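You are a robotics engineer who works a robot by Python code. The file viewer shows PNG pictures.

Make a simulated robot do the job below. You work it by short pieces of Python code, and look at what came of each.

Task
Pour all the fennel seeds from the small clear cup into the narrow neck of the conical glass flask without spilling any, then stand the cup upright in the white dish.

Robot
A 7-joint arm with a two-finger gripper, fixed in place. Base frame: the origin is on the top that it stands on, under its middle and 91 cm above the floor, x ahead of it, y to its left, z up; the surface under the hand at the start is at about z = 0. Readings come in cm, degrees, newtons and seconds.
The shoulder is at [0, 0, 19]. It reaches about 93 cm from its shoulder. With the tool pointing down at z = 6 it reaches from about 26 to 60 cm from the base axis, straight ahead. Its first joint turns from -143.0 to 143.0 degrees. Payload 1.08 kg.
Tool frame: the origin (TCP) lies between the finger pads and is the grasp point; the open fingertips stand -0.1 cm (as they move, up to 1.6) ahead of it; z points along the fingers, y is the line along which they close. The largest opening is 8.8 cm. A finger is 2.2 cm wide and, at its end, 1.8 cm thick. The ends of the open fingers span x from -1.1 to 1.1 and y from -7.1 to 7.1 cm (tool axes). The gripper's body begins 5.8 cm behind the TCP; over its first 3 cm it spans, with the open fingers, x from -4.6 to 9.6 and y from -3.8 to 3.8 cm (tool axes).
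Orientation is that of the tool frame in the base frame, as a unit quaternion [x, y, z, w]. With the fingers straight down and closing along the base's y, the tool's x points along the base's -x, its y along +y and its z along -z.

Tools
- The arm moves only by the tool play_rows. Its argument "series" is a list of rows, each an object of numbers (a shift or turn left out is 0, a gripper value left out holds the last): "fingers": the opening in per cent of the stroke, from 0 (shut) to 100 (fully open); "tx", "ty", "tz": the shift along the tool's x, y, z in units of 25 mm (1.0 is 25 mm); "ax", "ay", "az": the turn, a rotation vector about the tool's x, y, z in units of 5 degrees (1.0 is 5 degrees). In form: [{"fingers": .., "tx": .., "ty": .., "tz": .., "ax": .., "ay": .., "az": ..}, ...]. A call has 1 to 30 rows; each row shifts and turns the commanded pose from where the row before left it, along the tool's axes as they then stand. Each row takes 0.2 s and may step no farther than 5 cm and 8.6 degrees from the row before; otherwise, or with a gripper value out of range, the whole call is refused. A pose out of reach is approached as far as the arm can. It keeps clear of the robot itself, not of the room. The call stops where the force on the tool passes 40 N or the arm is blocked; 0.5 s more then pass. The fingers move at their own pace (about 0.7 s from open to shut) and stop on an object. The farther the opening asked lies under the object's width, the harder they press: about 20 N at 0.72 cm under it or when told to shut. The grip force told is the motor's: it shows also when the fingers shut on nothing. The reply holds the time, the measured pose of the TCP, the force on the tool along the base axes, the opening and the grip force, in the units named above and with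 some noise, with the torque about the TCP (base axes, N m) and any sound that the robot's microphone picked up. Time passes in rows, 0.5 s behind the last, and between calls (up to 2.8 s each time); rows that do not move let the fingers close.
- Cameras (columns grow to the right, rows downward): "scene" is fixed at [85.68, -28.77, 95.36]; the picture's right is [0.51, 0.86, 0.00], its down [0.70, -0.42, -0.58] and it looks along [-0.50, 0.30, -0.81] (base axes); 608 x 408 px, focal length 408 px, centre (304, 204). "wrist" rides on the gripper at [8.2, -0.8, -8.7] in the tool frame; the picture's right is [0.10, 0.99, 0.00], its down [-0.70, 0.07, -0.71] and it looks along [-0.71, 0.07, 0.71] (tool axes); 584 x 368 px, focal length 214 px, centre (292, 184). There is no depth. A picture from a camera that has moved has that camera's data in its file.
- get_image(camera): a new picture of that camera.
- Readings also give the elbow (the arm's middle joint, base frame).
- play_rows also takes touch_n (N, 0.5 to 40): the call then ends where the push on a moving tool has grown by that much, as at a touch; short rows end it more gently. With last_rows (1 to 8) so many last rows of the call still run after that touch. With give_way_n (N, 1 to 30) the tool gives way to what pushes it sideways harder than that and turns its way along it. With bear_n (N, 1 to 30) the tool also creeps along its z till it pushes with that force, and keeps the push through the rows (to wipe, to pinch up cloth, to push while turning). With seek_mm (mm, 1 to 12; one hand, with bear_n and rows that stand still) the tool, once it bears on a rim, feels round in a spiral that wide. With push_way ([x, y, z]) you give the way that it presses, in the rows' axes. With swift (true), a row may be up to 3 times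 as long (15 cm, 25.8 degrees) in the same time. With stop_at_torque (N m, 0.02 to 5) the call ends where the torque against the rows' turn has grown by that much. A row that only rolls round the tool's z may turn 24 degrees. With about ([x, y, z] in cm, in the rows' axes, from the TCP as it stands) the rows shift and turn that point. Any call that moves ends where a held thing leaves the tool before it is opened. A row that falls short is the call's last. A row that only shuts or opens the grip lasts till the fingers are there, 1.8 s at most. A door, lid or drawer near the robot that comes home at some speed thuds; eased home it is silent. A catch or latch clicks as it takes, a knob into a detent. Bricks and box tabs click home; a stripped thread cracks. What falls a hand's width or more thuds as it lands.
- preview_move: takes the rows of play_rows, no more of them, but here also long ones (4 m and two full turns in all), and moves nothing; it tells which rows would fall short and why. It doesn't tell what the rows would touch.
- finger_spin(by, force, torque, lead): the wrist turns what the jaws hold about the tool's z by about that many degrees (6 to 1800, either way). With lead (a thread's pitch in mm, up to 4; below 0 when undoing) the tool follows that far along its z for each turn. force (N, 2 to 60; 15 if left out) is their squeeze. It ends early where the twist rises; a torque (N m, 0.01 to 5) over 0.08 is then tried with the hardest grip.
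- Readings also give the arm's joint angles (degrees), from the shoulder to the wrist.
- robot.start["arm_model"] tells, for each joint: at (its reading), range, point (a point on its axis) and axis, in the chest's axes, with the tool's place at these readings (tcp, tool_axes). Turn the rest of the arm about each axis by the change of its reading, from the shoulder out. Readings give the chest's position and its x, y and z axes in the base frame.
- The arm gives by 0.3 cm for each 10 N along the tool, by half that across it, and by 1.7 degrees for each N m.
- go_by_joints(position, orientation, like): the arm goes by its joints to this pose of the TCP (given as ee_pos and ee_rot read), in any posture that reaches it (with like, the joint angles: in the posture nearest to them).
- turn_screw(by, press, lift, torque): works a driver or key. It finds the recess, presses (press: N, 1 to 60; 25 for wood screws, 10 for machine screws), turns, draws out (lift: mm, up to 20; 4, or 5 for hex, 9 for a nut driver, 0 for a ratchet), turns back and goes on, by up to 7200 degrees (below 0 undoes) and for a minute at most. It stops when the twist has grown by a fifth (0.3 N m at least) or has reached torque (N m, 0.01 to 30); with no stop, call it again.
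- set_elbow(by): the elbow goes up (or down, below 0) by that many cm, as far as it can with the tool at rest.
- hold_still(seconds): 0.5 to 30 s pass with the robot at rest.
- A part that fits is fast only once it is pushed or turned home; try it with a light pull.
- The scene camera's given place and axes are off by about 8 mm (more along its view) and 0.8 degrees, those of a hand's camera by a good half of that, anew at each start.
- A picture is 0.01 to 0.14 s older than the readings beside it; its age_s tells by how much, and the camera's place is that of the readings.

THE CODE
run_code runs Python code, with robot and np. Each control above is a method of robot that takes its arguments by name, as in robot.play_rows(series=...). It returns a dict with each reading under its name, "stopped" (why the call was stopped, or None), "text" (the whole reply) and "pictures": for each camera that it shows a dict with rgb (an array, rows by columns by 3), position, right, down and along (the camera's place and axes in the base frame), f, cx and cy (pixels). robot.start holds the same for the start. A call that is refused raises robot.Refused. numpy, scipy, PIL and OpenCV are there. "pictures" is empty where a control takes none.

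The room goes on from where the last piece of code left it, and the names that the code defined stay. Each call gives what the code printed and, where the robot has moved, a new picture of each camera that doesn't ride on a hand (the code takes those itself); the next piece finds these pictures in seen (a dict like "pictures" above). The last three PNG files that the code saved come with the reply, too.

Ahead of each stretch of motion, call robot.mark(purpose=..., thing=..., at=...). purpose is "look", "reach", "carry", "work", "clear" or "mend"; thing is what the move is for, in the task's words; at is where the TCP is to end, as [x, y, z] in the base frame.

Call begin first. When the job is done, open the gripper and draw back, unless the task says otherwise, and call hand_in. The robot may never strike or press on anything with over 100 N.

Request:
begin()

```text
The code runs in /workdir/runs/start0.
t: 0.0
ee_pos: [38.89, -6.1, 39.64]
ee_rot: [0.0, 1.0, 0.0, 0.001]
contact_force: [-0.1, -0.1, 0.3]
wrist_torque: [0.02, 0.03, -0.06]
width: 8.79
gripper_force: 0.0
joint angles: [7.2, 6.4, 1.2, 17.1, -2.2, 30.8, -8.0]
elbow: [20.35, -3.54, 64.04]
chest position: [0.12, 0.03, 27.58]
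chest axes: [[1.0, 0.0004, 0.0], [-0.0004, 1.0, 0.0], [0.0, 0.0, 1.0]]
at 0 s; pictures: scene
```

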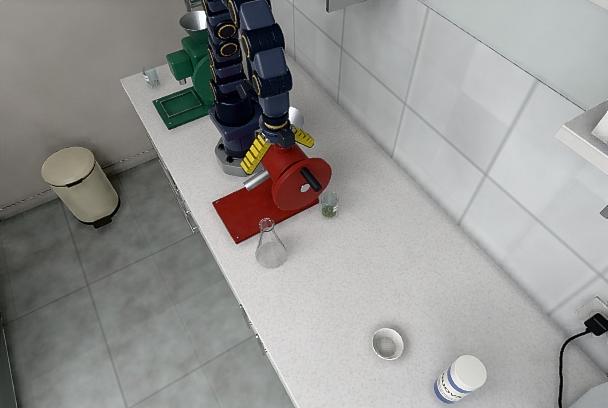

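```python
from PIL import Image
import cv2, json
print(robot.start.keys())
print(robot.start["arm_model"])
print(robot.start["text"])
s=robot.get_image(camera="scene"); w=robot.get_image(camera="wrist")
print(s.keys())
def P(r,c): return r["pictures"][c]
S0=P(s,'scene');W0=P(w,'wrist')
for p in (S0,W0): print({k:v for k,v in p.items() if k!='rgb'})
def save(p,name,box=None,k=1):
    a=p['rgb'] if isinstance(p,dict) else p
    if box: a=a[box[1]:box[3],box[0]:box[2]]
    Image.fromarray(np.asarray(a).astype(np.uint8)).resize((int(a.shape[1]*k),int(a.shape[0]*k)),Image.BICUBIC).save(name)
save(S0,'s.png',None,2.5);save(S0,'s2.png',(200,140,420,380),5);save(W0,'w.png',None,2.5)
```

```text
dict_keys(['stopped', 'text', 't', 'ee_pos', 'ee_rot', 'contact_force', 'wrist_torque', 'width', 'gripper_force', 'joint angles', 'elbow', 'chest position', 'chest axes', 'pictures', 'arm_model'])
{'at': [7.17, 6.44, 1.18, 17.08, -2.24, 30.79, -8.04], 'range': [[-141.0, 141.0], [-24.0, 37.0], [-36.0, 36.0], [-17.0, 37.0], [-164.0, 164.0], [-39.0, 39.0], [-172.0, 172.0]], 'point': [[0.0, 0.0, -8.5], [1.86, -0.23, 11.04], [5.53, -0.81, 21.62], [20.28, -3.46, 36.61], [25.83, -4.24, 36.84], [38.85, -6.09, 29.57], [38.85, -6.09, 23.57]], 'axis': [[0.0, 0.0, -1.0], [0.3742, 2.9766, 0.0], [1.8727, -0.2354, -0.6616], [0.5527, 3.9586, 0.1558], [0.9893, -0.1397, 0.041], [0.4196, 2.9705, -0.0002], [-0.0004, 0.0, -1.0]], 'slides': [False, False, False, False, False, False, False], 'tcp': [38.85, -6.08, 12.08], 'tool_axes': [[-1.0, -0.0001, 0.0004], [-0.0001, 1.0, 0.0], [-0.0004, 0.0, -1.0]]}
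t: 0.0
ee_pos: [38.89, -6.1, 39.64]
ee_rot: [0.0, 1.0, 0.0, 0.001]
contact_force: [-0.1, -0.1, 0.3]
wrist_torque: [0.02, 0.03, -0.06]
width: 8.79
gripper_force: 0.0
joint angles: [7.2, 6.4, 1.2, 17.1, -2.2, 30.8, -8.0]
elbow: [20.35, -3.54, 64.04]
chest position: [0.12, 0.03, 27.58]
chest axes: [[1.0, 0.0004, 0.0], [-0.0004, 1.0, 0.0], [0.0, 0.0, 1.0]]
dict_keys(['stopped', 'text', 'taken', 'pictures'])
{'position': array([ 85.68, -28.77,  95.36]), 'right': array([0.5135, 0.8581, 0.    ]), 'down': array([ 0.6961, -0.4166, -0.5848]), 'along': array([-0.5018,  0.3003, -0.8112]), 'f': 407.6, 'cx': 304.0, 'cy': 204.0, 'age_s': 0.039}
{'position': array([30.69, -6.91, 48.29]), 'right': array([-1.040e-01,  9.946e-01, -5.000e-04]), 'down': array([0.7014, 0.0736, 0.7089]), 'along': array([ 0.7051,  0.0734, -0.7053]), 'f': 213.6, 'cx': 292.0, 'cy': 184.0, 'age_s': 0.037}
at 0 s; pictures: s.png, s2.png, w.png
```

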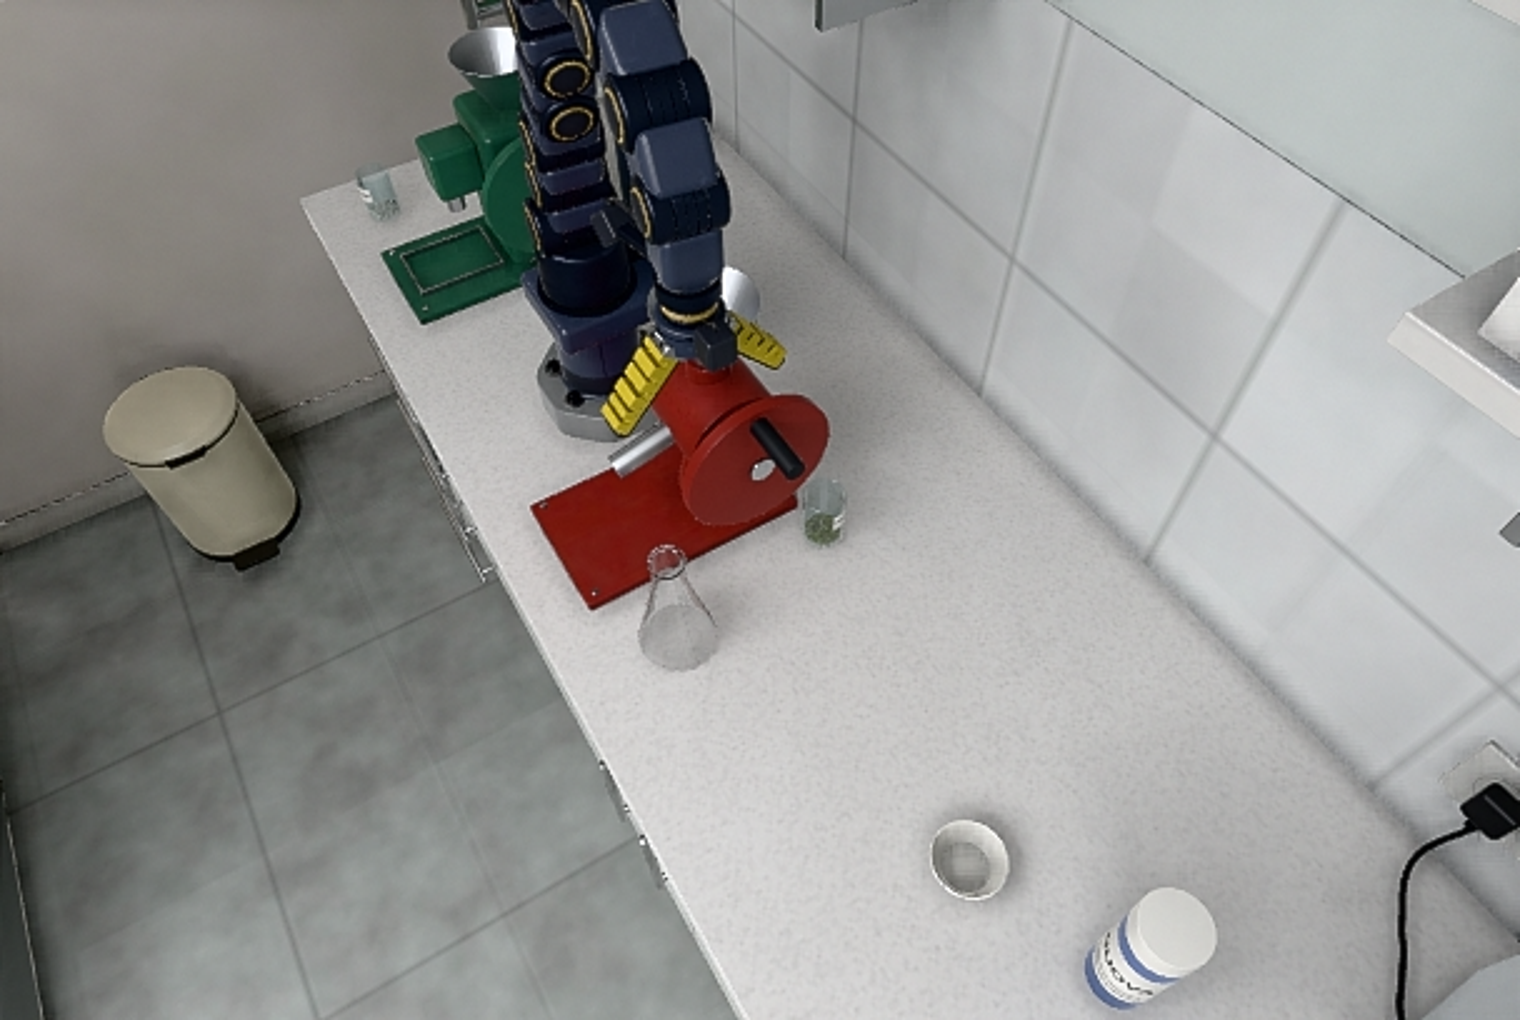

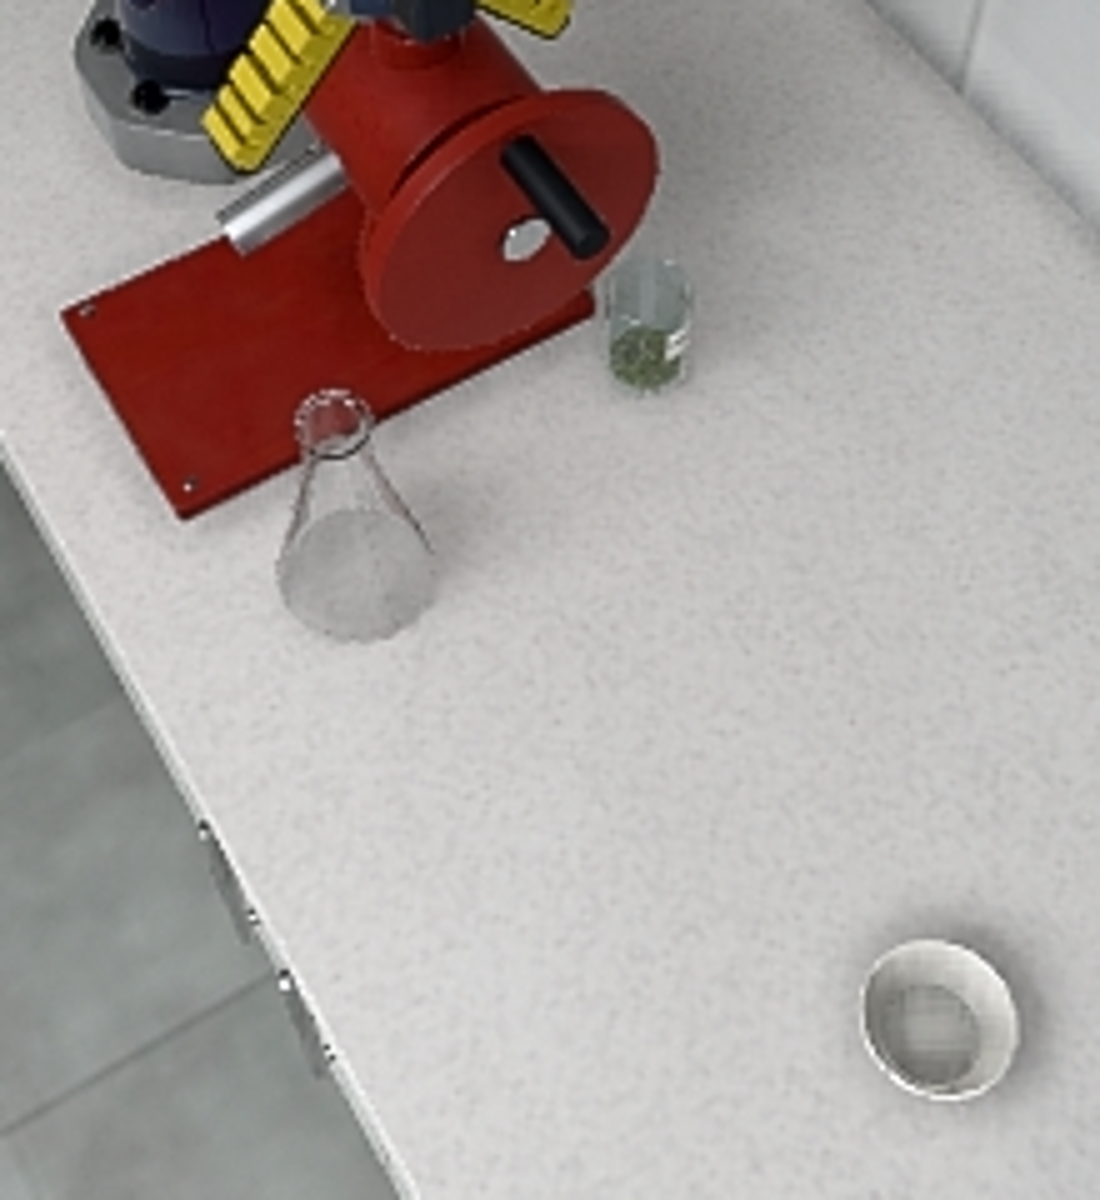

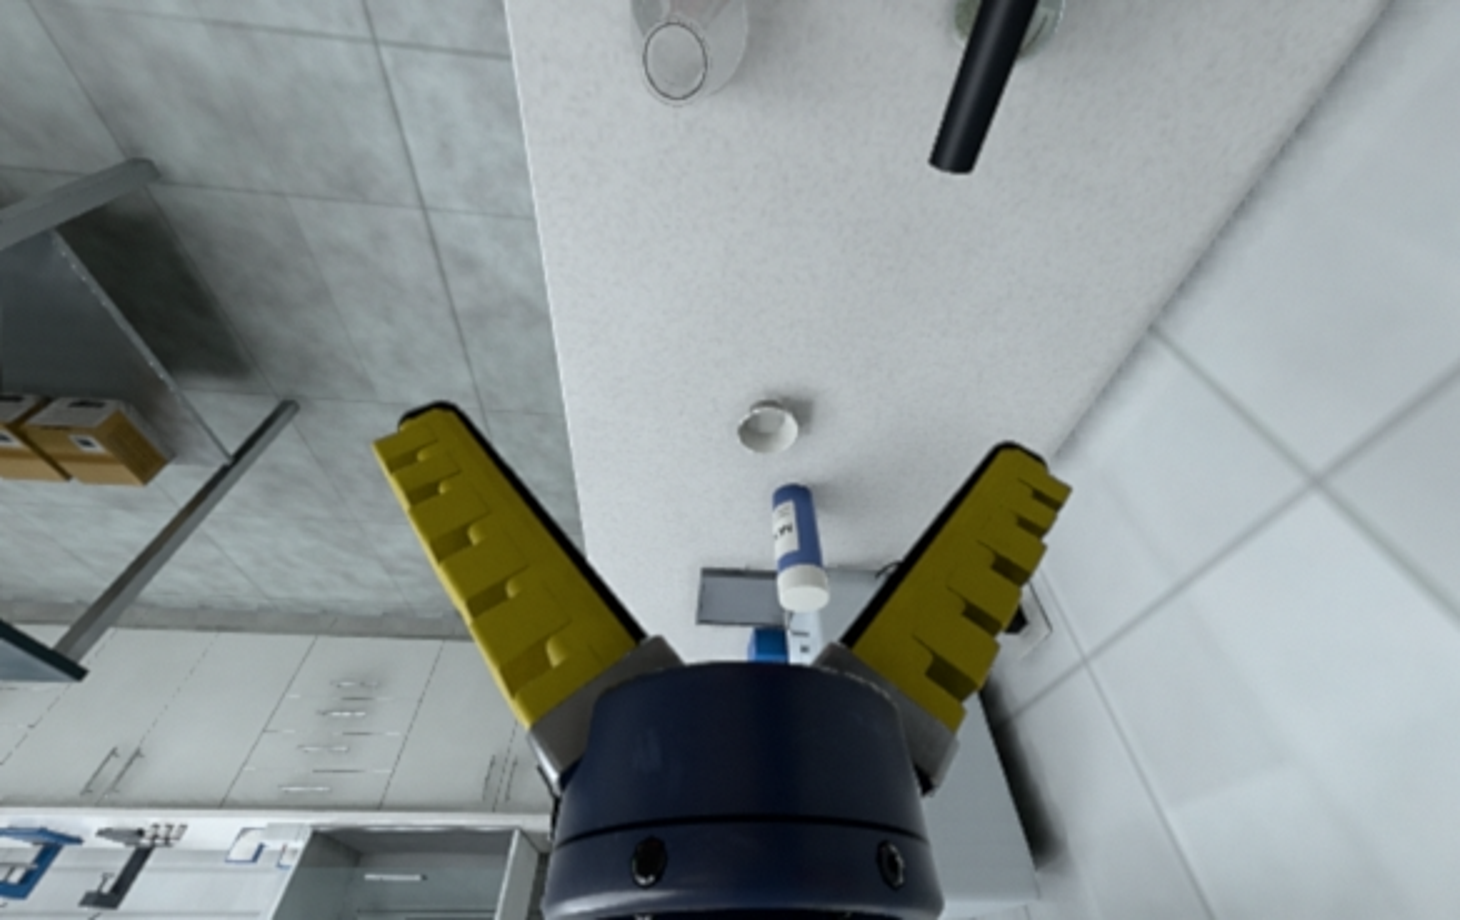

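```python
def grab(c,n=8):
    ps=[P(robot.get_image(camera=c),c) for i in range(n)]
    p=dict(ps[-1]); p['rgb']=np.mean([q['rgb'].astype(float) for q in ps],0)
    for k in ('position','right','down','along'): p[k]=np.mean([q[k] for q in ps],0)
    return p
S0=grab('scene',12);W0=grab('wrist',12)
def ray(p,u,v):
    d=p['along']+p['right']*(u-p['cx'])/p['f']+p['down']*(v-p['cy'])/p['f']; return d/np.linalg.norm(d)
def atz(p,u,v,z=0):
    d=ray(p,u,v); return p['position']+d*(z-p['position'][2])/d[2]
def proj(p,X):
    X=np.asarray(X,float)-p['position']; z=X@p['along']
    return np.stack([p['cx']+p['f']*(X@p['right'])/z,p['cy']+p['f']*(X@p['down'])/z],-1)
def tri(obs):
    A=np.zeros((3,3));b=np.zeros(3)
    for p,u,v in obs:
        d=ray(p,u,v);M=np.eye(3)-np.outer(d,d);A+=M;b+=M@p['position']
    X=np.linalg.solve(A,b); return X,[np.round(proj(p,X)-[u,v],1) for p,u,v in obs]
from PIL import ImageDraw
def zoom(p,name,box,k,curves=(),grid=10,gain=None):
    a=p['rgb'][box[1]:box[3],box[0]:box[2]].astype(float)
    if gain: a=(a-gain[0])*255/(gain[1]-gain[0])
    im=Image.fromarray(np.clip(a,0,255).astype(np.uint8)).resize((a.shape[1]*k,a.shape[0]*k),Image.BICUBIC)
    d=ImageDraw.Draw(im)
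    if grid:
        for u in range(-(-box[0]//grid)*grid,box[2],grid):
            d.line([((u-box[0])*k,0),((u-box[0])*k,8)],fill=(255,0,255)); d.text(((u-box[0])*k+2,8),str(u),fill=(255,0,255))
            for v in range(-(-box[1]//grid)*grid,box[3],grid):
                x=(u-box[0])*k;y=(v-box[1])*k; d.ellipse([x-1,y-1,x+1,y+1],fill=(255,0,255))
        for v in range(-(-box[1]//grid)*grid,box[3],grid):
            d.line([(0,(v-box[1])*k),(8,(v-box[1])*k)],fill=(255,0,255)); d.text((10,(v-box[1])*k-4),str(v),fill=(255,0,255))
    for c in curves:
        q=(proj(p,c)-[box[0],box[1]])*k
        for x,y in np.atleast_2d(q): d.ellipse([x-1,y-1,x+1,y+1],fill=(0,255,255))
    im.save(name)
zoom(S0,'a.png',(300,170,360,230),16)
zoom(S0,'b.png',(240,210,300,275),16)
zoom(W0,'c.png',(240,0,440,80),7)
np.set_printoptions(precision=3,suppress=True)
print('cup',atz(S0,329.5,211.5),'flask',atz(S0,271.5,255),'dish',atz(S0,386,347))
```

```text
cup [32.677 11.408  0.   ] flask [36.549 -9.388  0.   ] dish [71.205  1.889  0.   ]
at 0 s; pictures: a.png, b.png, c.png
```

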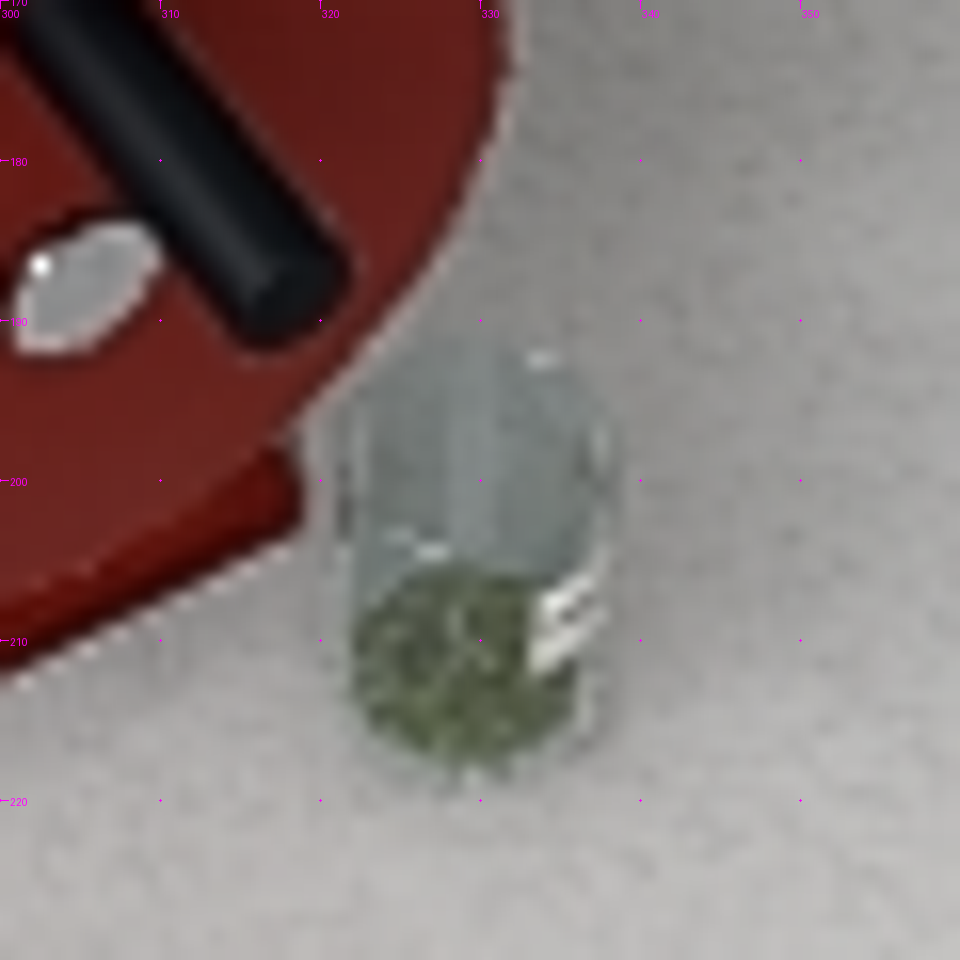

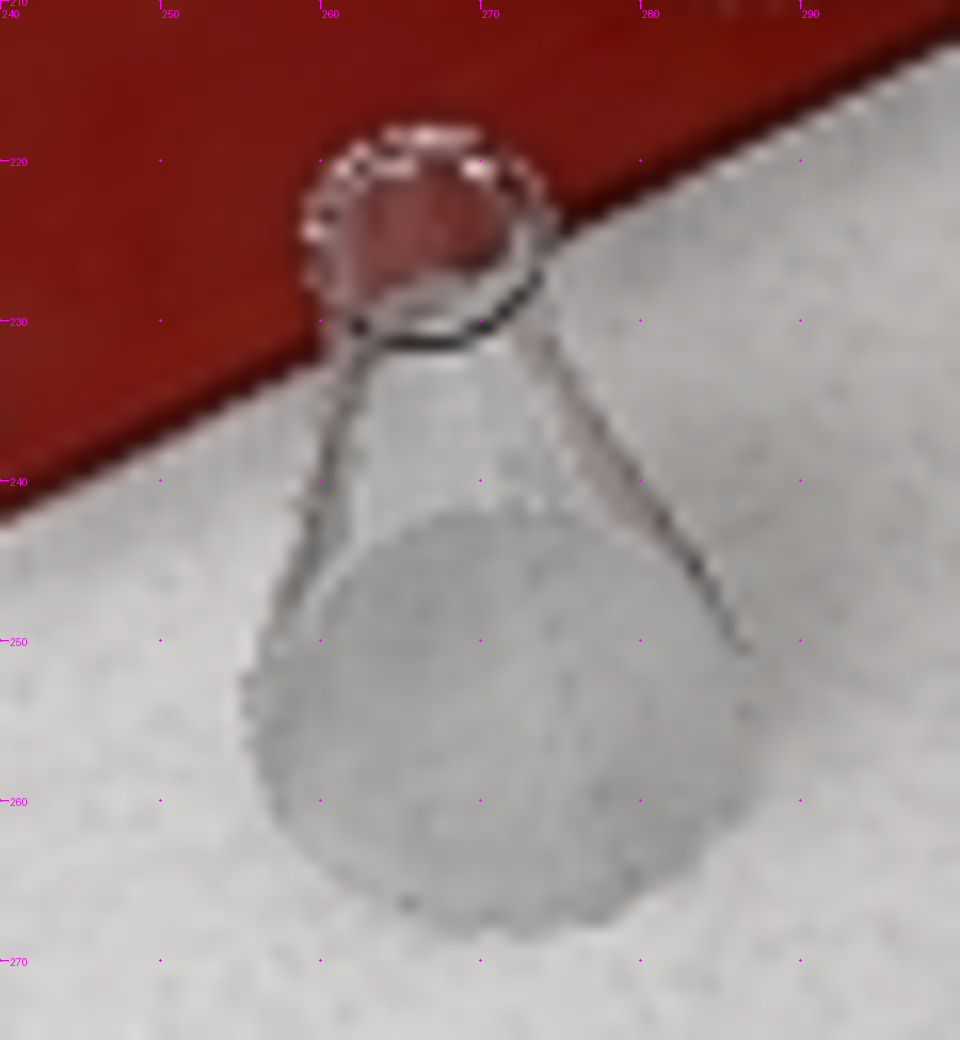

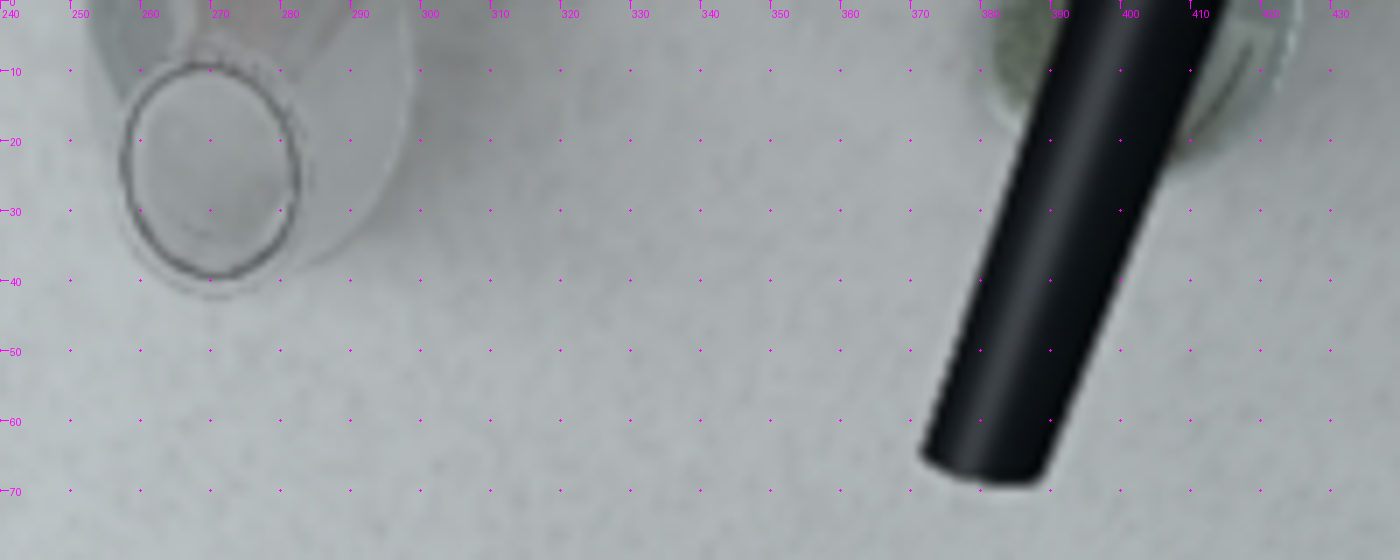

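```python
print('mouth',tri([(S0,266.6,224.6),(W0,270.2,24.2)]))
print('handle end',tri([(S0,318,188.5),(W0,380.3,66.5)]))
zoom(S0,'a.png',(360,315,420,375),16)
zoom(W0,'b.png',(280,150,340,260),10)
zoom(S0,'c.png',(200,90,360,260),7)
for nm,uv in dict(c1=(212.5,202.5),c2=(236.5,243.5),c3=(318.5,203),wall1=(392,160),wall2=(551,314),edge1=(296,408),edge2=(200,225)).items(): print(nm,atz(S0,*uv))
for z in (5,6,7,8): print(z,atz(S0,330,198,z))
print(atz(S0,329,212,0))
for uv in [(202,0),(235,222),(553,5),(460,131)]: print(atz(W0,*uv))
```

```text
mouth (array([35.969, -9.289, 13.96 ]), [array([ 0.3, -0. ]), array([-0.5, -0.3])])
handle end (array([37.542,  3.964, 21.037]), [array([ 0.6, -0.4]), array([-1.3, -0.4])])
c1 [ 12.646 -15.899   0.   ]
c2 [ 28.612 -15.824   0.   ]
c3 [28.537 10.309 -0.   ]
wall1 [26.267 38.859  0.   ]
wall2 [85.408 40.89   0.   ]
edge1 [ 71.557 -22.295   0.   ]
edge2 [ 18.018 -21.982   0.   ]
5 [31.719 11.892  5.   ]
6 [32.316 11.442  6.   ]
7 [32.913 10.992  7.   ]
8 [33.51  10.542  8.   ]
[32.749 11.192  0.   ]
[ 36.001 -21.924   0.   ]
[102.212 -21.831   0.   ]
[30.327 38.67   0.   ]
[55.299 38.96   0.   ]
at 0 s; pictures: a.png, b.png, c.png
```

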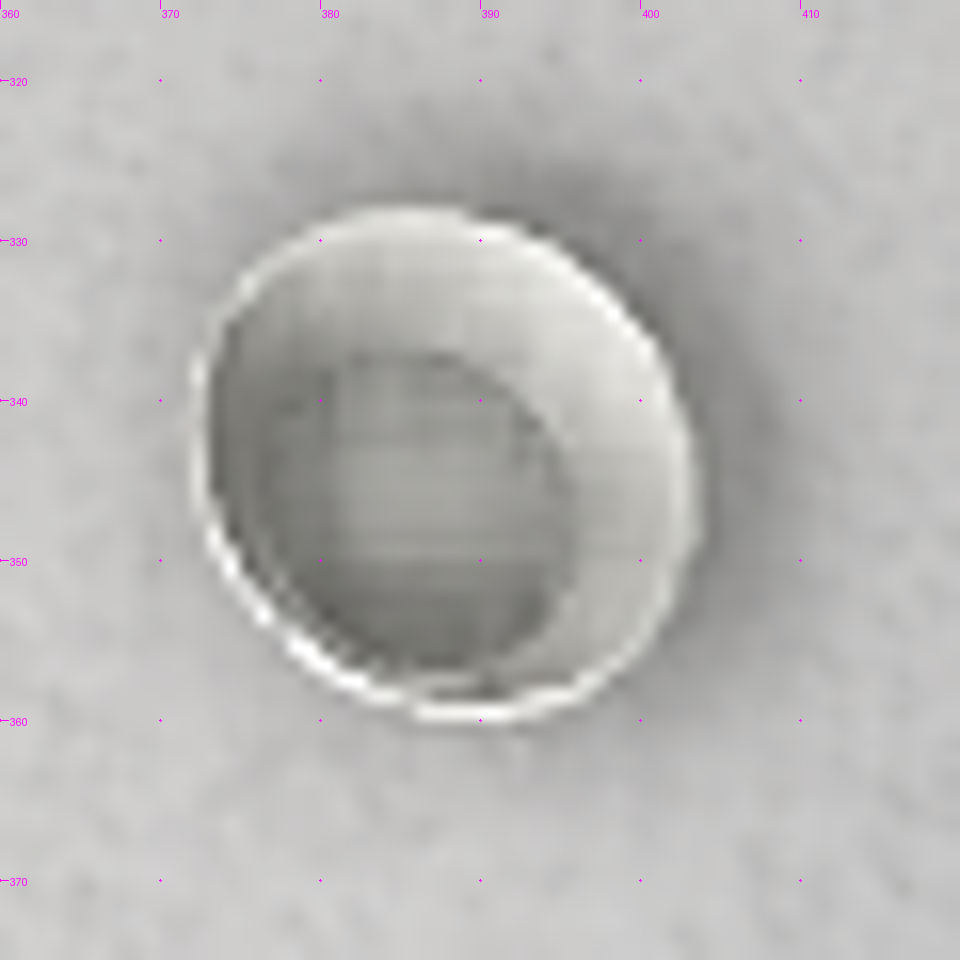

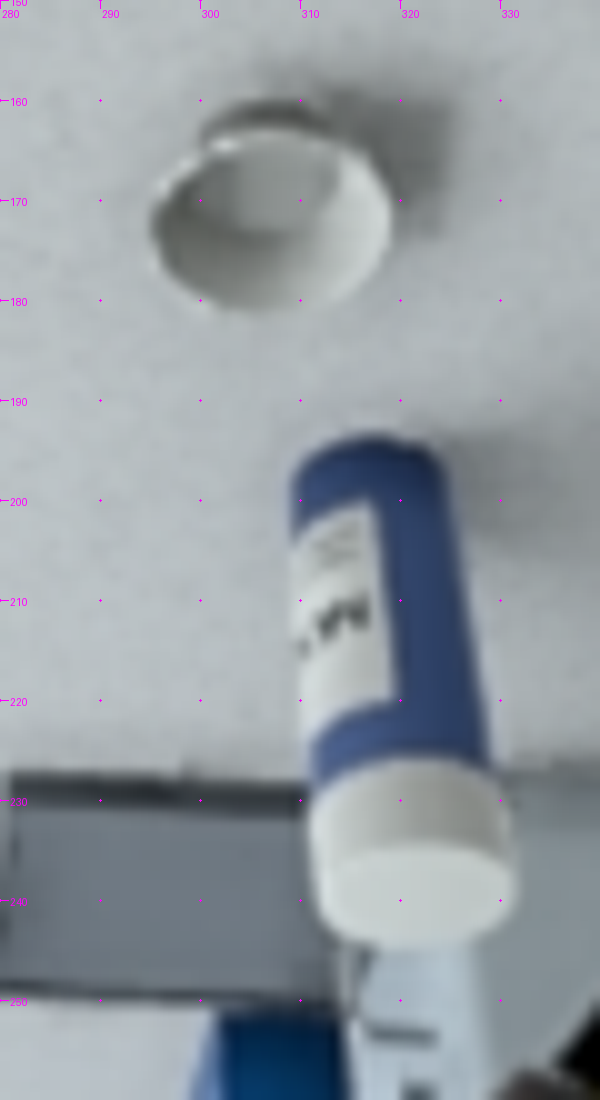

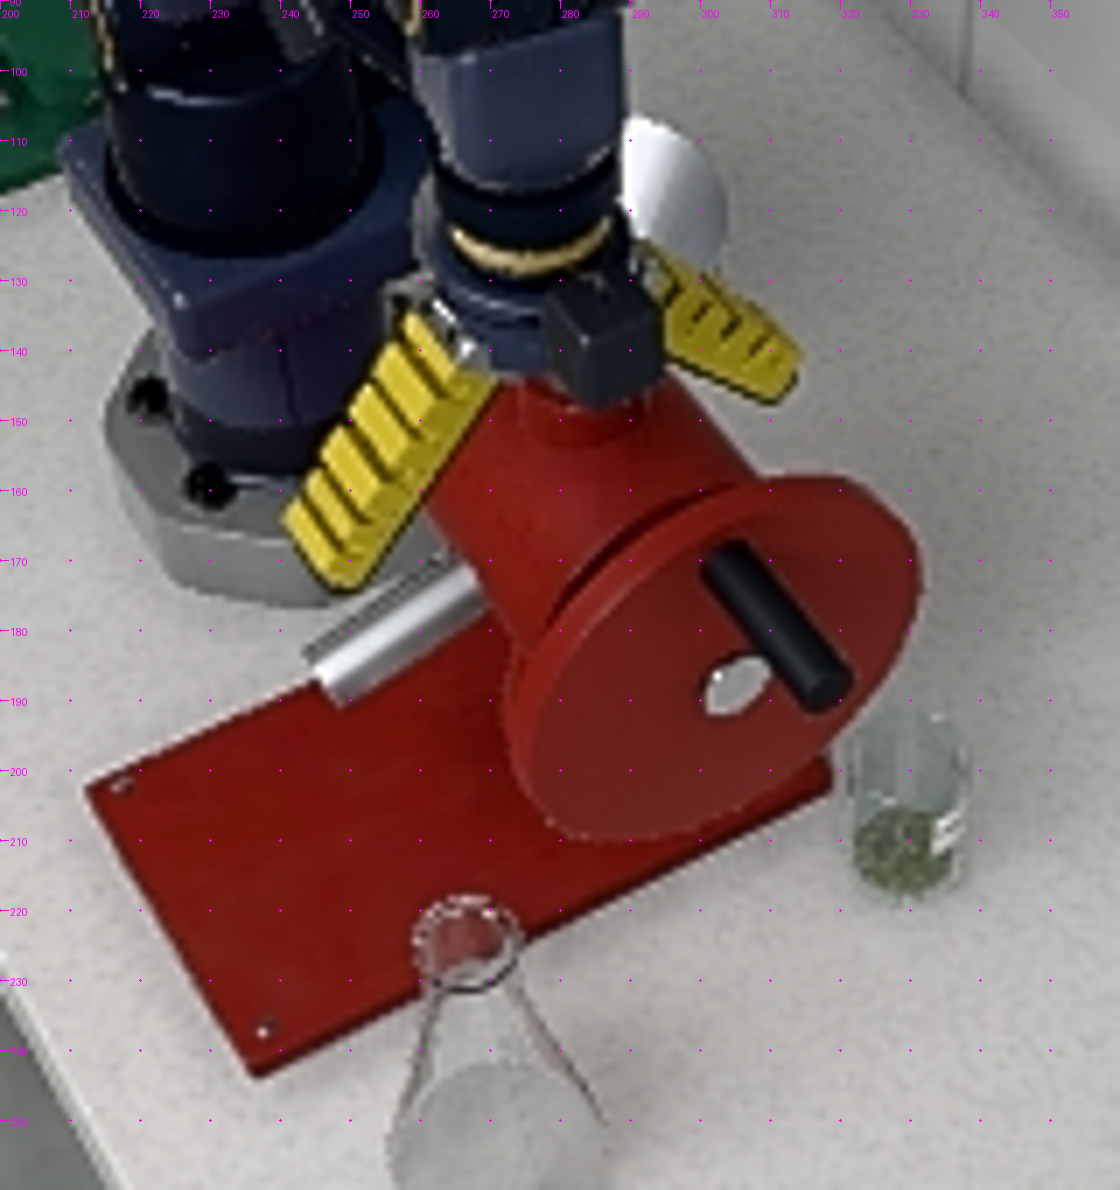

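```python
def atx(p,u,v,x):
    d=ray(p,u,v); return p['position']+d*(x-p['position'][0])/d[0]
print('root',atz(S0,303,169.5,21.04))
xr=atz(S0,303,169.5,21.04)[0]
for uv in [(305,187.5),(331.5,172),(322,160),(275,197),(287,210),(310,202),(322,190),(300,165)]: print(uv,atx(S0,*uv,xr))
print('dish rim',tri([(S0,388,344),(W0,307,171.8)]))
print('dish floor',tri([(S0,385.8,346.6),(W0,306.5,167.5)]))
print('bottle top',tri([(S0,469,372.5),(W0,321.6,239.5)]))
for x in (18,20,22): print('hopper',atx(S0,281.5,121,x),atx(S0,304,121,x),'neck',atx(S0,284,147,x))
for x in (18,20,22): print('chute',atx(S0,246,186,x))
```

```text
root [30.847  3.766 21.04 ]
(305, 187.5) [30.847  4.341 13.686]
(331.5, 172) [30.847 12.307 14.941]
(322, 160) [30.847  9.136 21.354]
(275, 197) [30.847 -4.218 15.53 ]
(287, 210) [30.847 -1.151  7.728]
(310, 202) [30.847  5.935  6.296]
(322, 190) [30.847  9.655  9.125]
(300, 165) [30.847  2.951 23.143]
dish rim (array([71.252,  1.788,  2.355]), [array([-0.5,  0.3]), array([0.4, 0.2])])
dish floor (array([71.182,  1.662,  0.521]), [array([-0.3,  0.1]), array([0.2, 0.1])])
bottle top (array([85.214,  7.355, 15.681]), [array([ 0.6, -0.4]), array([-0.4, -0.2])])
hopper [18.     5.253 25.643] [18.    11.733 22.572] neck [18.     5.534 16.289]
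hopper [20.     4.248 27.703] [20.    10.536 24.723] neck [20.     4.521 18.626]
hopper [22.     3.242 29.763] [22.     9.339 26.874] neck [22.     3.507 20.962]
chute [18.   -6.8   7.59]
chute [20.    -7.449 10.184]
chute [22.    -8.098 12.778]
at 0 s; pictures: none, as the robot has not moved
```

```python
from scipy.spatial.transform import Rotation as Ro, Slerp
cur_p=np.array(robot.start['ee_pos'],float); cur_R=Ro.from_quat(robot.start['ee_rot']).as_matrix()
def toolR(yaw,th,camup=True):
    # tool z points along horizontal heading yaw, th deg from straight down
    y=np.radians(yaw);t=np.radians(th)
    h=np.array([np.cos(y),np.sin(y),0]);u=np.array([0,0,1.])
    z=h*np.sin(t)-u*np.cos(t); x=h*np.cos(t)+u*np.sin(t)
    if not camup: x=-x
    return np.stack([x,np.cross(z,x),z],1)
def rows_from(p0,R0,poses,fing=None):
    rows=[]
    for i,(p,R) in enumerate(poses):
        t=R0.T@(np.asarray(p)-p0)/2.5; a=np.degrees(Ro.from_matrix(R0.T@R).as_rotvec())/5
        r=dict(tx=t[0],ty=t[1],tz=t[2],ax=a[0],ay=a[1],az=a[2]); r={k:float(v) for k,v in r.items()}
        if fing is not None:
            f=fing[i] if hasattr(fing,'__len__') else fing
            if f is not None: r['fingers']=float(f)
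        rows.append(r);p0=np.asarray(p,float);R0=R
    return rows
for th in (20,30,40,50,60,70,80):
    r=robot.preview_move(series=rows_from(cur_p,cur_R,[([65,0,25],toolR(0,th,False)),([71.2,1.8,5],toolR(1.4,th,False))]))
    print(th,r)
```

```text
20 {'stopped': None, 'text': "would fall short: row 2 (row 2: the arm can't take that pose from this posture; short by 11.6 cm and 1.0 degrees; no clear posture reaches the last pose from here; it does with the tool turned by [0.0, -15.0, 0.0] degrees about the base axes)", 'would fall short': "row 2 (row 2: the arm can't take that pose from this posture; short by 11.6 cm and 1.0 degrees; no clear posture reaches the last pose from here; it does with the tool turned by [0.0, -15.0, 0.0] degrees about the base axes)", 'pictures': {}}
30 {'stopped': None, 'text': "would fall short: row 2 (row 2: the arm can't take that pose from this posture; short by 1.6 cm and 0.0 degrees; no clear posture reaches the last pose from here; it does with the tool turned by [9.0, -10.0, 5.0] degrees about the base axes)", 'would fall short': "row 2 (row 2: the arm can't take that pose from this posture; short by 1.6 cm and 0.0 degrees; no clear posture reaches the last pose from here; it does with the tool turned by [9.0, -10.0, 5.0] degrees about the base axes)", 'pictures': {}}
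40 {'stopped': None, 'text': 'every row is in reach', 'every row is in reach': '', 'pictures': {}}
50 {'stopped': None, 'text': 'every row is in reach', 'every row is in reach': '', 'pictures': {}}
60 {'stopped': None, 'text': 'every row is in reach', 'every row is in reach': '', 'pictures': {}}
70 {'stopped': None, 'text': 'every row is in reach', 'every row is in reach': '', 'pictures': {}}
80 {'stopped': None, 'text': 'every row is in reach', 'every row is in reach': '', 'pictures': {}}
at 0 s; pictures: scene
```

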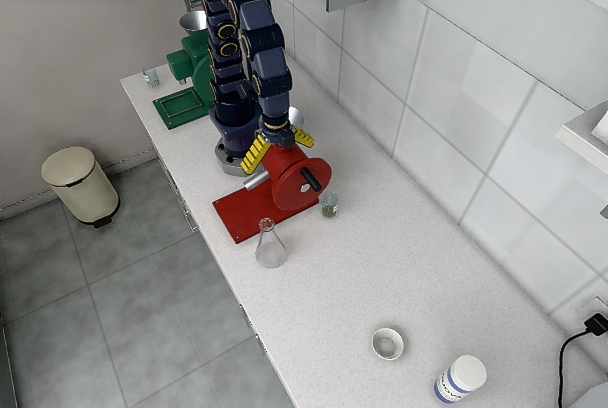

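```python
AM=robot.start['arm_model']; LIM=np.array(AM['range'])
def rx(a): c,s=np.cos(a),np.sin(a); return np.array([[1,0,0],[0,c,-s],[0,s,c]])
def ry(a): c,s=np.cos(a),np.sin(a); return np.array([[c,0,s],[0,1,0],[-s,0,c]])
def rz(a): c,s=np.cos(a),np.sin(a); return np.array([[c,-s,0],[s,c,0],[0,0,1]])
def fk(q,L0=5.35):
    q=np.radians(q); R=rz(-q[0]); p=np.array([0,0,27.58]); pts=[p]
    for i in range(3): R=R@ry(q[1]); p=p+5.6*R[:,2]; pts.append(p)
    for i in range(2): R=R@rx(q[2]); p=p+5.6*R[:,2]; pts.append(p)
    for i in range(4): R=R@ry(q[3]); p=p+5.6*R[:,2]; pts.append(p)
    R=R@rz(q[4]); p=p+L0*R[:,2]; pts.append(p)
    for L in (5.6,5.6,6.0): R=R@ry(q[5]); p=p+L*R[:,2]; pts.append(p)
    R=R@rz(q[6]); p=p+11.49*R[:,2]
    return p,R,np.array(pts)
p,R,pts=fk(AM['at']); print(p-[0,0,27.58],R,pts-[0,0,27.58],sep='\n')
from scipy.optimize import least_squares
def ik(p,R,q0,w=0.002):
    sc=np.array([1,3,2,4,1,3,1.])
    def f(q):
        a,B,_=fk(q); return np.r_[a-p,20*Ro.from_matrix(B@R.T).as_rotvec(),w*sc*(q-q0)]
    r=least_squares(f,np.clip(q0,LIM[:,0]+.01,LIM[:,1]-.01),bounds=(LIM[:,0],LIM[:,1]))
    return r.x,np.linalg.norm(r.fun[:6])
q0=np.array(AM['at'])
rng=np.random.default_rng(0)
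for yaw in (-90,-110,-130,-150,-180):
  for th in (45,55,65):
    best=None
    for s in range(4):
        qi=np.array([-25,15,0,20,rng.uniform(-90,90),25,rng.uniform(-170,170)])
        q,e=ik(np.array([32.7,11.2,4]),toolR(yaw,th),qi)
        if best is None or e<best[1]: best=(q,e)
    print(yaw,th,best[0].round(1),round(best[1],2))
zoom(S0,'a.png',(125,50,185,100),16)
print(atz(S0,154,84))
```

```text
[38.796 -6.081 12.043]
[[-1.  0. -0.]
 [ 0.  1. -0.]
 [ 0. -0. -1.]]
[[ 0.     0.     0.   ]
 [ 0.623 -0.078  5.565]
 [ 1.862 -0.234 11.024]
 [ 3.7   -0.465 16.308]
 [ 5.523 -0.811 21.592]
 [ 7.331 -1.271 26.872]
 [10.599 -1.904 31.375]
 [15.04  -2.655 34.704]
 [20.26  -3.457 36.565]
 [25.8   -4.24  36.794]
 [31.093 -4.988 37.013]
 [35.969 -5.677 34.345]
 [38.805 -6.079 29.533]
 [38.802 -6.08  23.533]]
-90 45 [-22.8  22.4 -18.5  21.2 -13.4  20.7 -26.6] 0.0
-90 55 [-24.7  24.9 -17.2  18.7 -20.6  25.5 -21.6] 0.0
-90 65 [-41.4  27.4  -3.8  17.3 -36.   28.9 -19. ] 0.0
-110 45 [-25.2  24.   -9.2  18.4 -15.2  24.8 -19.6] 0.0
-110 55 [-31.9  26.6  -4.5  15.6 -22.5  29.5 -18.5] 0.0
-110 65 [-35.3  29.4  -2.9  12.3 -26.6  34.3 -19.7] 0.0
-130 45 [-32.6  25.2   2.8  16.  -17.   27.9 -13.7] 0.0
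-130 55 [-34.3  28.2   2.7  12.1 -17.8  33.3 -15.2] 0.0
-130 65 [-39.1  31.6   4.8   7.6 -20.5  38.9 -19.3] 0.0
-150 45 [-23.1  25.9   0.4  14.4  -5.5  29.8  -5.2] 0.0
-150 55 [-19.7  29.1  -2.4  10.   -4.5  35.9  -4.6] 0.0
-150 65 [-25.6  30.9   1.3   7.9  -7.4  39.   -6.8] 1.39
-180 45 [-3.9 25.8 -6.9 14.6 14.4 29.4  9.9] 0.0
-180 55 [-7.9 28.8 -2.7 10.6 11.5 35.1 10.5] 0.0
-180 65 [-7.5 31.1 -2.3  7.8 12.5 39.  11.6] 0.98
[-47.983 -12.779   0.   ]
at 0 s; pictures: a.png
```

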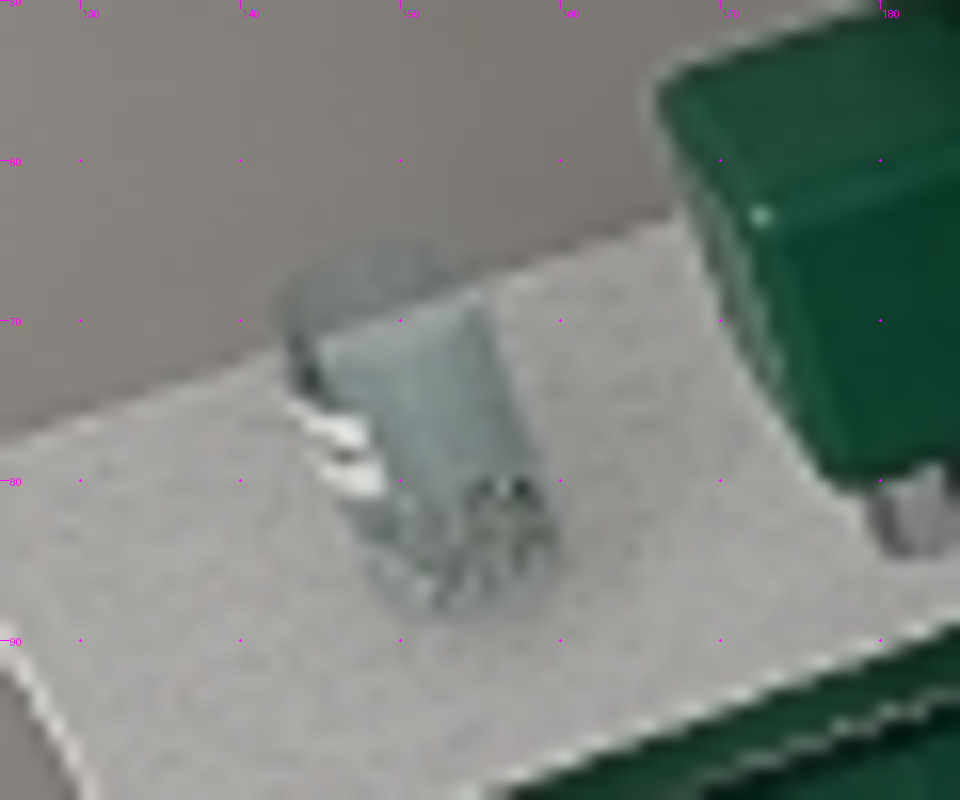

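```python
def sd_cylx(Pn,x0,x1,cy,cz,r):
    a=np.hypot(Pn[:,1]-cy,Pn[:,2]-cz)-r; b=np.maximum(x0-Pn[:,0],Pn[:,0]-x1)
    return np.hypot(np.maximum(a,0),np.maximum(b,0))+np.minimum(np.maximum(a,b),0)
def sd_cylz(Pn,z0,z1,cx,cy,r): return sd_cylx(Pn[:,[2,0,1]],z0,z1,cx,cy,r)
def sd_box(Pn,lo,hi):
    d=np.maximum(np.array(lo)-Pn,Pn-np.array(hi)); return np.linalg.norm(np.maximum(d,0),axis=1)+np.minimum(d.max(1),0)
FL=np.array([36.1,-9.3,14.0])
def obst(Pn):
    o={}
    o['wheel']=sd_cylx(Pn,29,30.9,4.2,14.5,8.7); o['handle']=sd_cylx(Pn,30,37.6,3.9,21,1.1)
    o['body']=sd_cylx(Pn,14,29,4.2,14.5,6.5); o['hopper']=sd_cylz(Pn,20,30,20.5,4.2,6.2)
    o['ped']=sd_box(Pn,[14,-2,0],[27,10,14]); o['plate']=sd_box(Pn,[12.5,-16,0],[28.6,10.4,1.2])
    o['flask']=np.min([sd_cylz(Pn,0,h,FL[0],FL[1],r) for h,r in ((FL[2],1.95),(10.5,2.3),(8,2.9),(5.5,3.6),(3,4.3))],0)
    o['wall']=39-Pn[:,1]; o['table']=Pn[:,2]; o['bottle']=sd_cylz(Pn,0,15.8,85.2,7.4,3.4)
    return o
def boxpts(lo,hi,s=1.0):
    g=np.meshgrid(*[np.linspace(a,b,max(2,int((b-a)/s)+1)) for a,b in zip(lo,hi)]); return np.stack([x.ravel() for x in g],1)
BODY=np.vstack([boxpts([-4.6,-3.8,-12],[9.6,3.8,-5.8],1.2),boxpts([7,-2.8,-12],[11,1.5,-7.5])])
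def fingpts(w):
    out=[];tip=-0.1+1.7*np.sqrt(max(0,1-(w/8.8)**2))
    for t in np.linspace(0,1,9):
        z=tip*(1-t)-5.8*t; yi=w/2*(1-t)+1.8*t
        for s in (-1,1):
            for x in (-1.1,0,1.1):
                for dy in (0,1.2,2.5): out.append([x,s*(yi+dy),z])
    return np.array(out)
def clear(p,R,q=None,w=6.5,n=3):
    res={}
    for nm,L,rad in (('body',BODY@R.T+p,0),('fing',fingpts(w)@R.T+p,0))+((('arm',fk(q)[2][2:],4.8),) if q is not None else ()):
        for k,v in obst(L).items(): res[nm+'-'+k]=round(float(v.min()-rad),1)
    return sorted(res.items(),key=lambda t:t[1])[:n]
cup=np.array([32.7,11.2,3.8])
for yaw in (-110,-120,-130,-140,-160):
  for th in (55,60,65):
    R=toolR(yaw,th);q,e=ik(cup,R,np.array([-30,27,0,13,-15,32,-15.]))
    print(yaw,th,q.round(0),round(e,2),clear(cup,R,q,n=4))
```

```text
-110 55 [-33.  27.  -3.  16. -23.  29. -19.] 0.0 [('body-wheel', -0.8), ('body-body', 1.1), ('fing-ped', 1.7), ('fing-plate', 2.2)]
-110 60 [-34.  28.  -3.  14. -25.  32. -19.] 0.0 [('body-wheel', -0.5), ('fing-ped', 1.7), ('body-body', 2.0), ('fing-plate', 2.1)]
-110 65 [-35.  30.  -3.  12. -27.  34. -20.] 0.0 [('body-wheel', 0.3), ('arm-hopper', 1.3), ('fing-ped', 1.7), ('body-table', 2.1)]
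-120 55 [-32.  28.  -2.  14. -20.  32. -17.] 0.0 [('body-wheel', -0.8), ('body-body', 1.6), ('fing-table', 2.3), ('fing-ped', 2.4)]
-120 60 [-33.  29.  -2.  12. -21.  34. -17.] 0.0 [('body-wheel', -0.2), ('arm-hopper', 1.4), ('fing-table', 2.3), ('fing-ped', 2.4)]
-120 65 [-34.  31.  -1.  10. -23.  37. -19.] 0.0 [('arm-hopper', 0.3), ('body-wheel', 0.6), ('body-table', 2.1), ('fing-table', 2.4)]
-130 55 [-30.  28.  -0.  12. -16.  33. -14.] 0.0 [('body-wheel', -0.6), ('arm-hopper', 1.9), ('body-body', 2.0), ('fing-table', 2.3)]
-130 60 [-31.  30.  -0.  10. -17.  36. -15.] 0.0 [('body-wheel', 0.1), ('arm-hopper', 0.6), ('fing-table', 2.3), ('body-table', 2.7)]
-130 65 [-32.  32.  -0.   8. -18.  39. -16.] 0.0 [('arm-hopper', -0.7), ('body-wheel', 1.1), ('body-table', 2.1), ('fing-table', 2.4)]
-140 55 [-29.  29.   1.  11. -12.  35. -11.] 0.0 [('body-wheel', -0.2), ('arm-hopper', 1.4), ('fing-table', 2.3), ('body-body', 2.5)]
-140 60 [-29.  31.   1.   8. -12.  38. -12.] 0.0 [('arm-hopper', -0.0), ('body-wheel', 0.5), ('fing-table', 2.3), ('body-table', 2.7)]
-140 65 [-32.  31.   3.   8. -14.  39. -13.] 0.83 [('arm-hopper', -0.6), ('body-wheel', 1.5), ('body-table', 2.1), ('fing-table', 2.4)]
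-160 55 [-24.  29.   4.   9.  -3.  36.  -2.] 0.0 [('body-wheel', 0.5), ('arm-hopper', 0.9), ('fing-table', 2.3), ('fing-wheel', 2.7)]
-160 60 [-20.  31.   0.   7.  -1.  39.  -1.] 0.18 [('arm-hopper', -0.6), ('body-wheel', 1.4), ('fing-table', 2.3), ('fing-wheel', 2.6)]
-160 65 [-20.  31.   0.   8.  -1.  39.  -1.] 1.6 [('arm-hopper', -0.6), ('body-table', 2.1), ('body-wheel', 2.3), ('fing-table', 2.4)]
at 0 s; pictures: none, as the robot has not moved
```

```python
def circ(c,r,n=(0,0,1),N=60):
    n=np.array(n,float);n/=np.linalg.norm(n);a=np.cross(n,[1,0,0] if abs(n[0])<.9 else [0,1,0]);a/=np.linalg.norm(a);b=np.cross(n,a)
    t=np.linspace(0,2*np.pi,N,endpoint=False); return np.asarray(c,float)+r*(np.outer(np.cos(t),a)+np.outer(np.sin(t),b))
def edges(lo,hi):
    B=boxpts(lo,hi,.25); m=((np.abs(B-lo)<1e-6)|(np.abs(B-hi)<1e-6)).sum(1)>=2; return B[m]
T=lambda L: np.asarray(L)@cur_R.T+cur_p
zoom(S0,'a.png',(200,40,340,190),8,[T(circ([0,0,-5.8],2.9)),T(edges([-4.6,-1,-9],[-2.8,1,-6.2])),T([[8.2,-.8,-8.7]]),T(edges([-1.1,-7.1,-1.5],[1.1,7.1,-.1]))],gain=(0,170))
zoom(S0,'b.png',(200,0,340,150),8,[],gain=(0,110),grid=0)
zoom(S0,'c.png',(240,90,350,230),8,[circ([30.85,4.2,14.3],8.4,(1,0,0),100),circ([20.5,4.2,28],4.8),circ([32.7,11.2,6.6],2.3),circ([32.7,11.2,0],2.3)])
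```

```text
at 0 s; pictures: a.png, b.png, c.png
```

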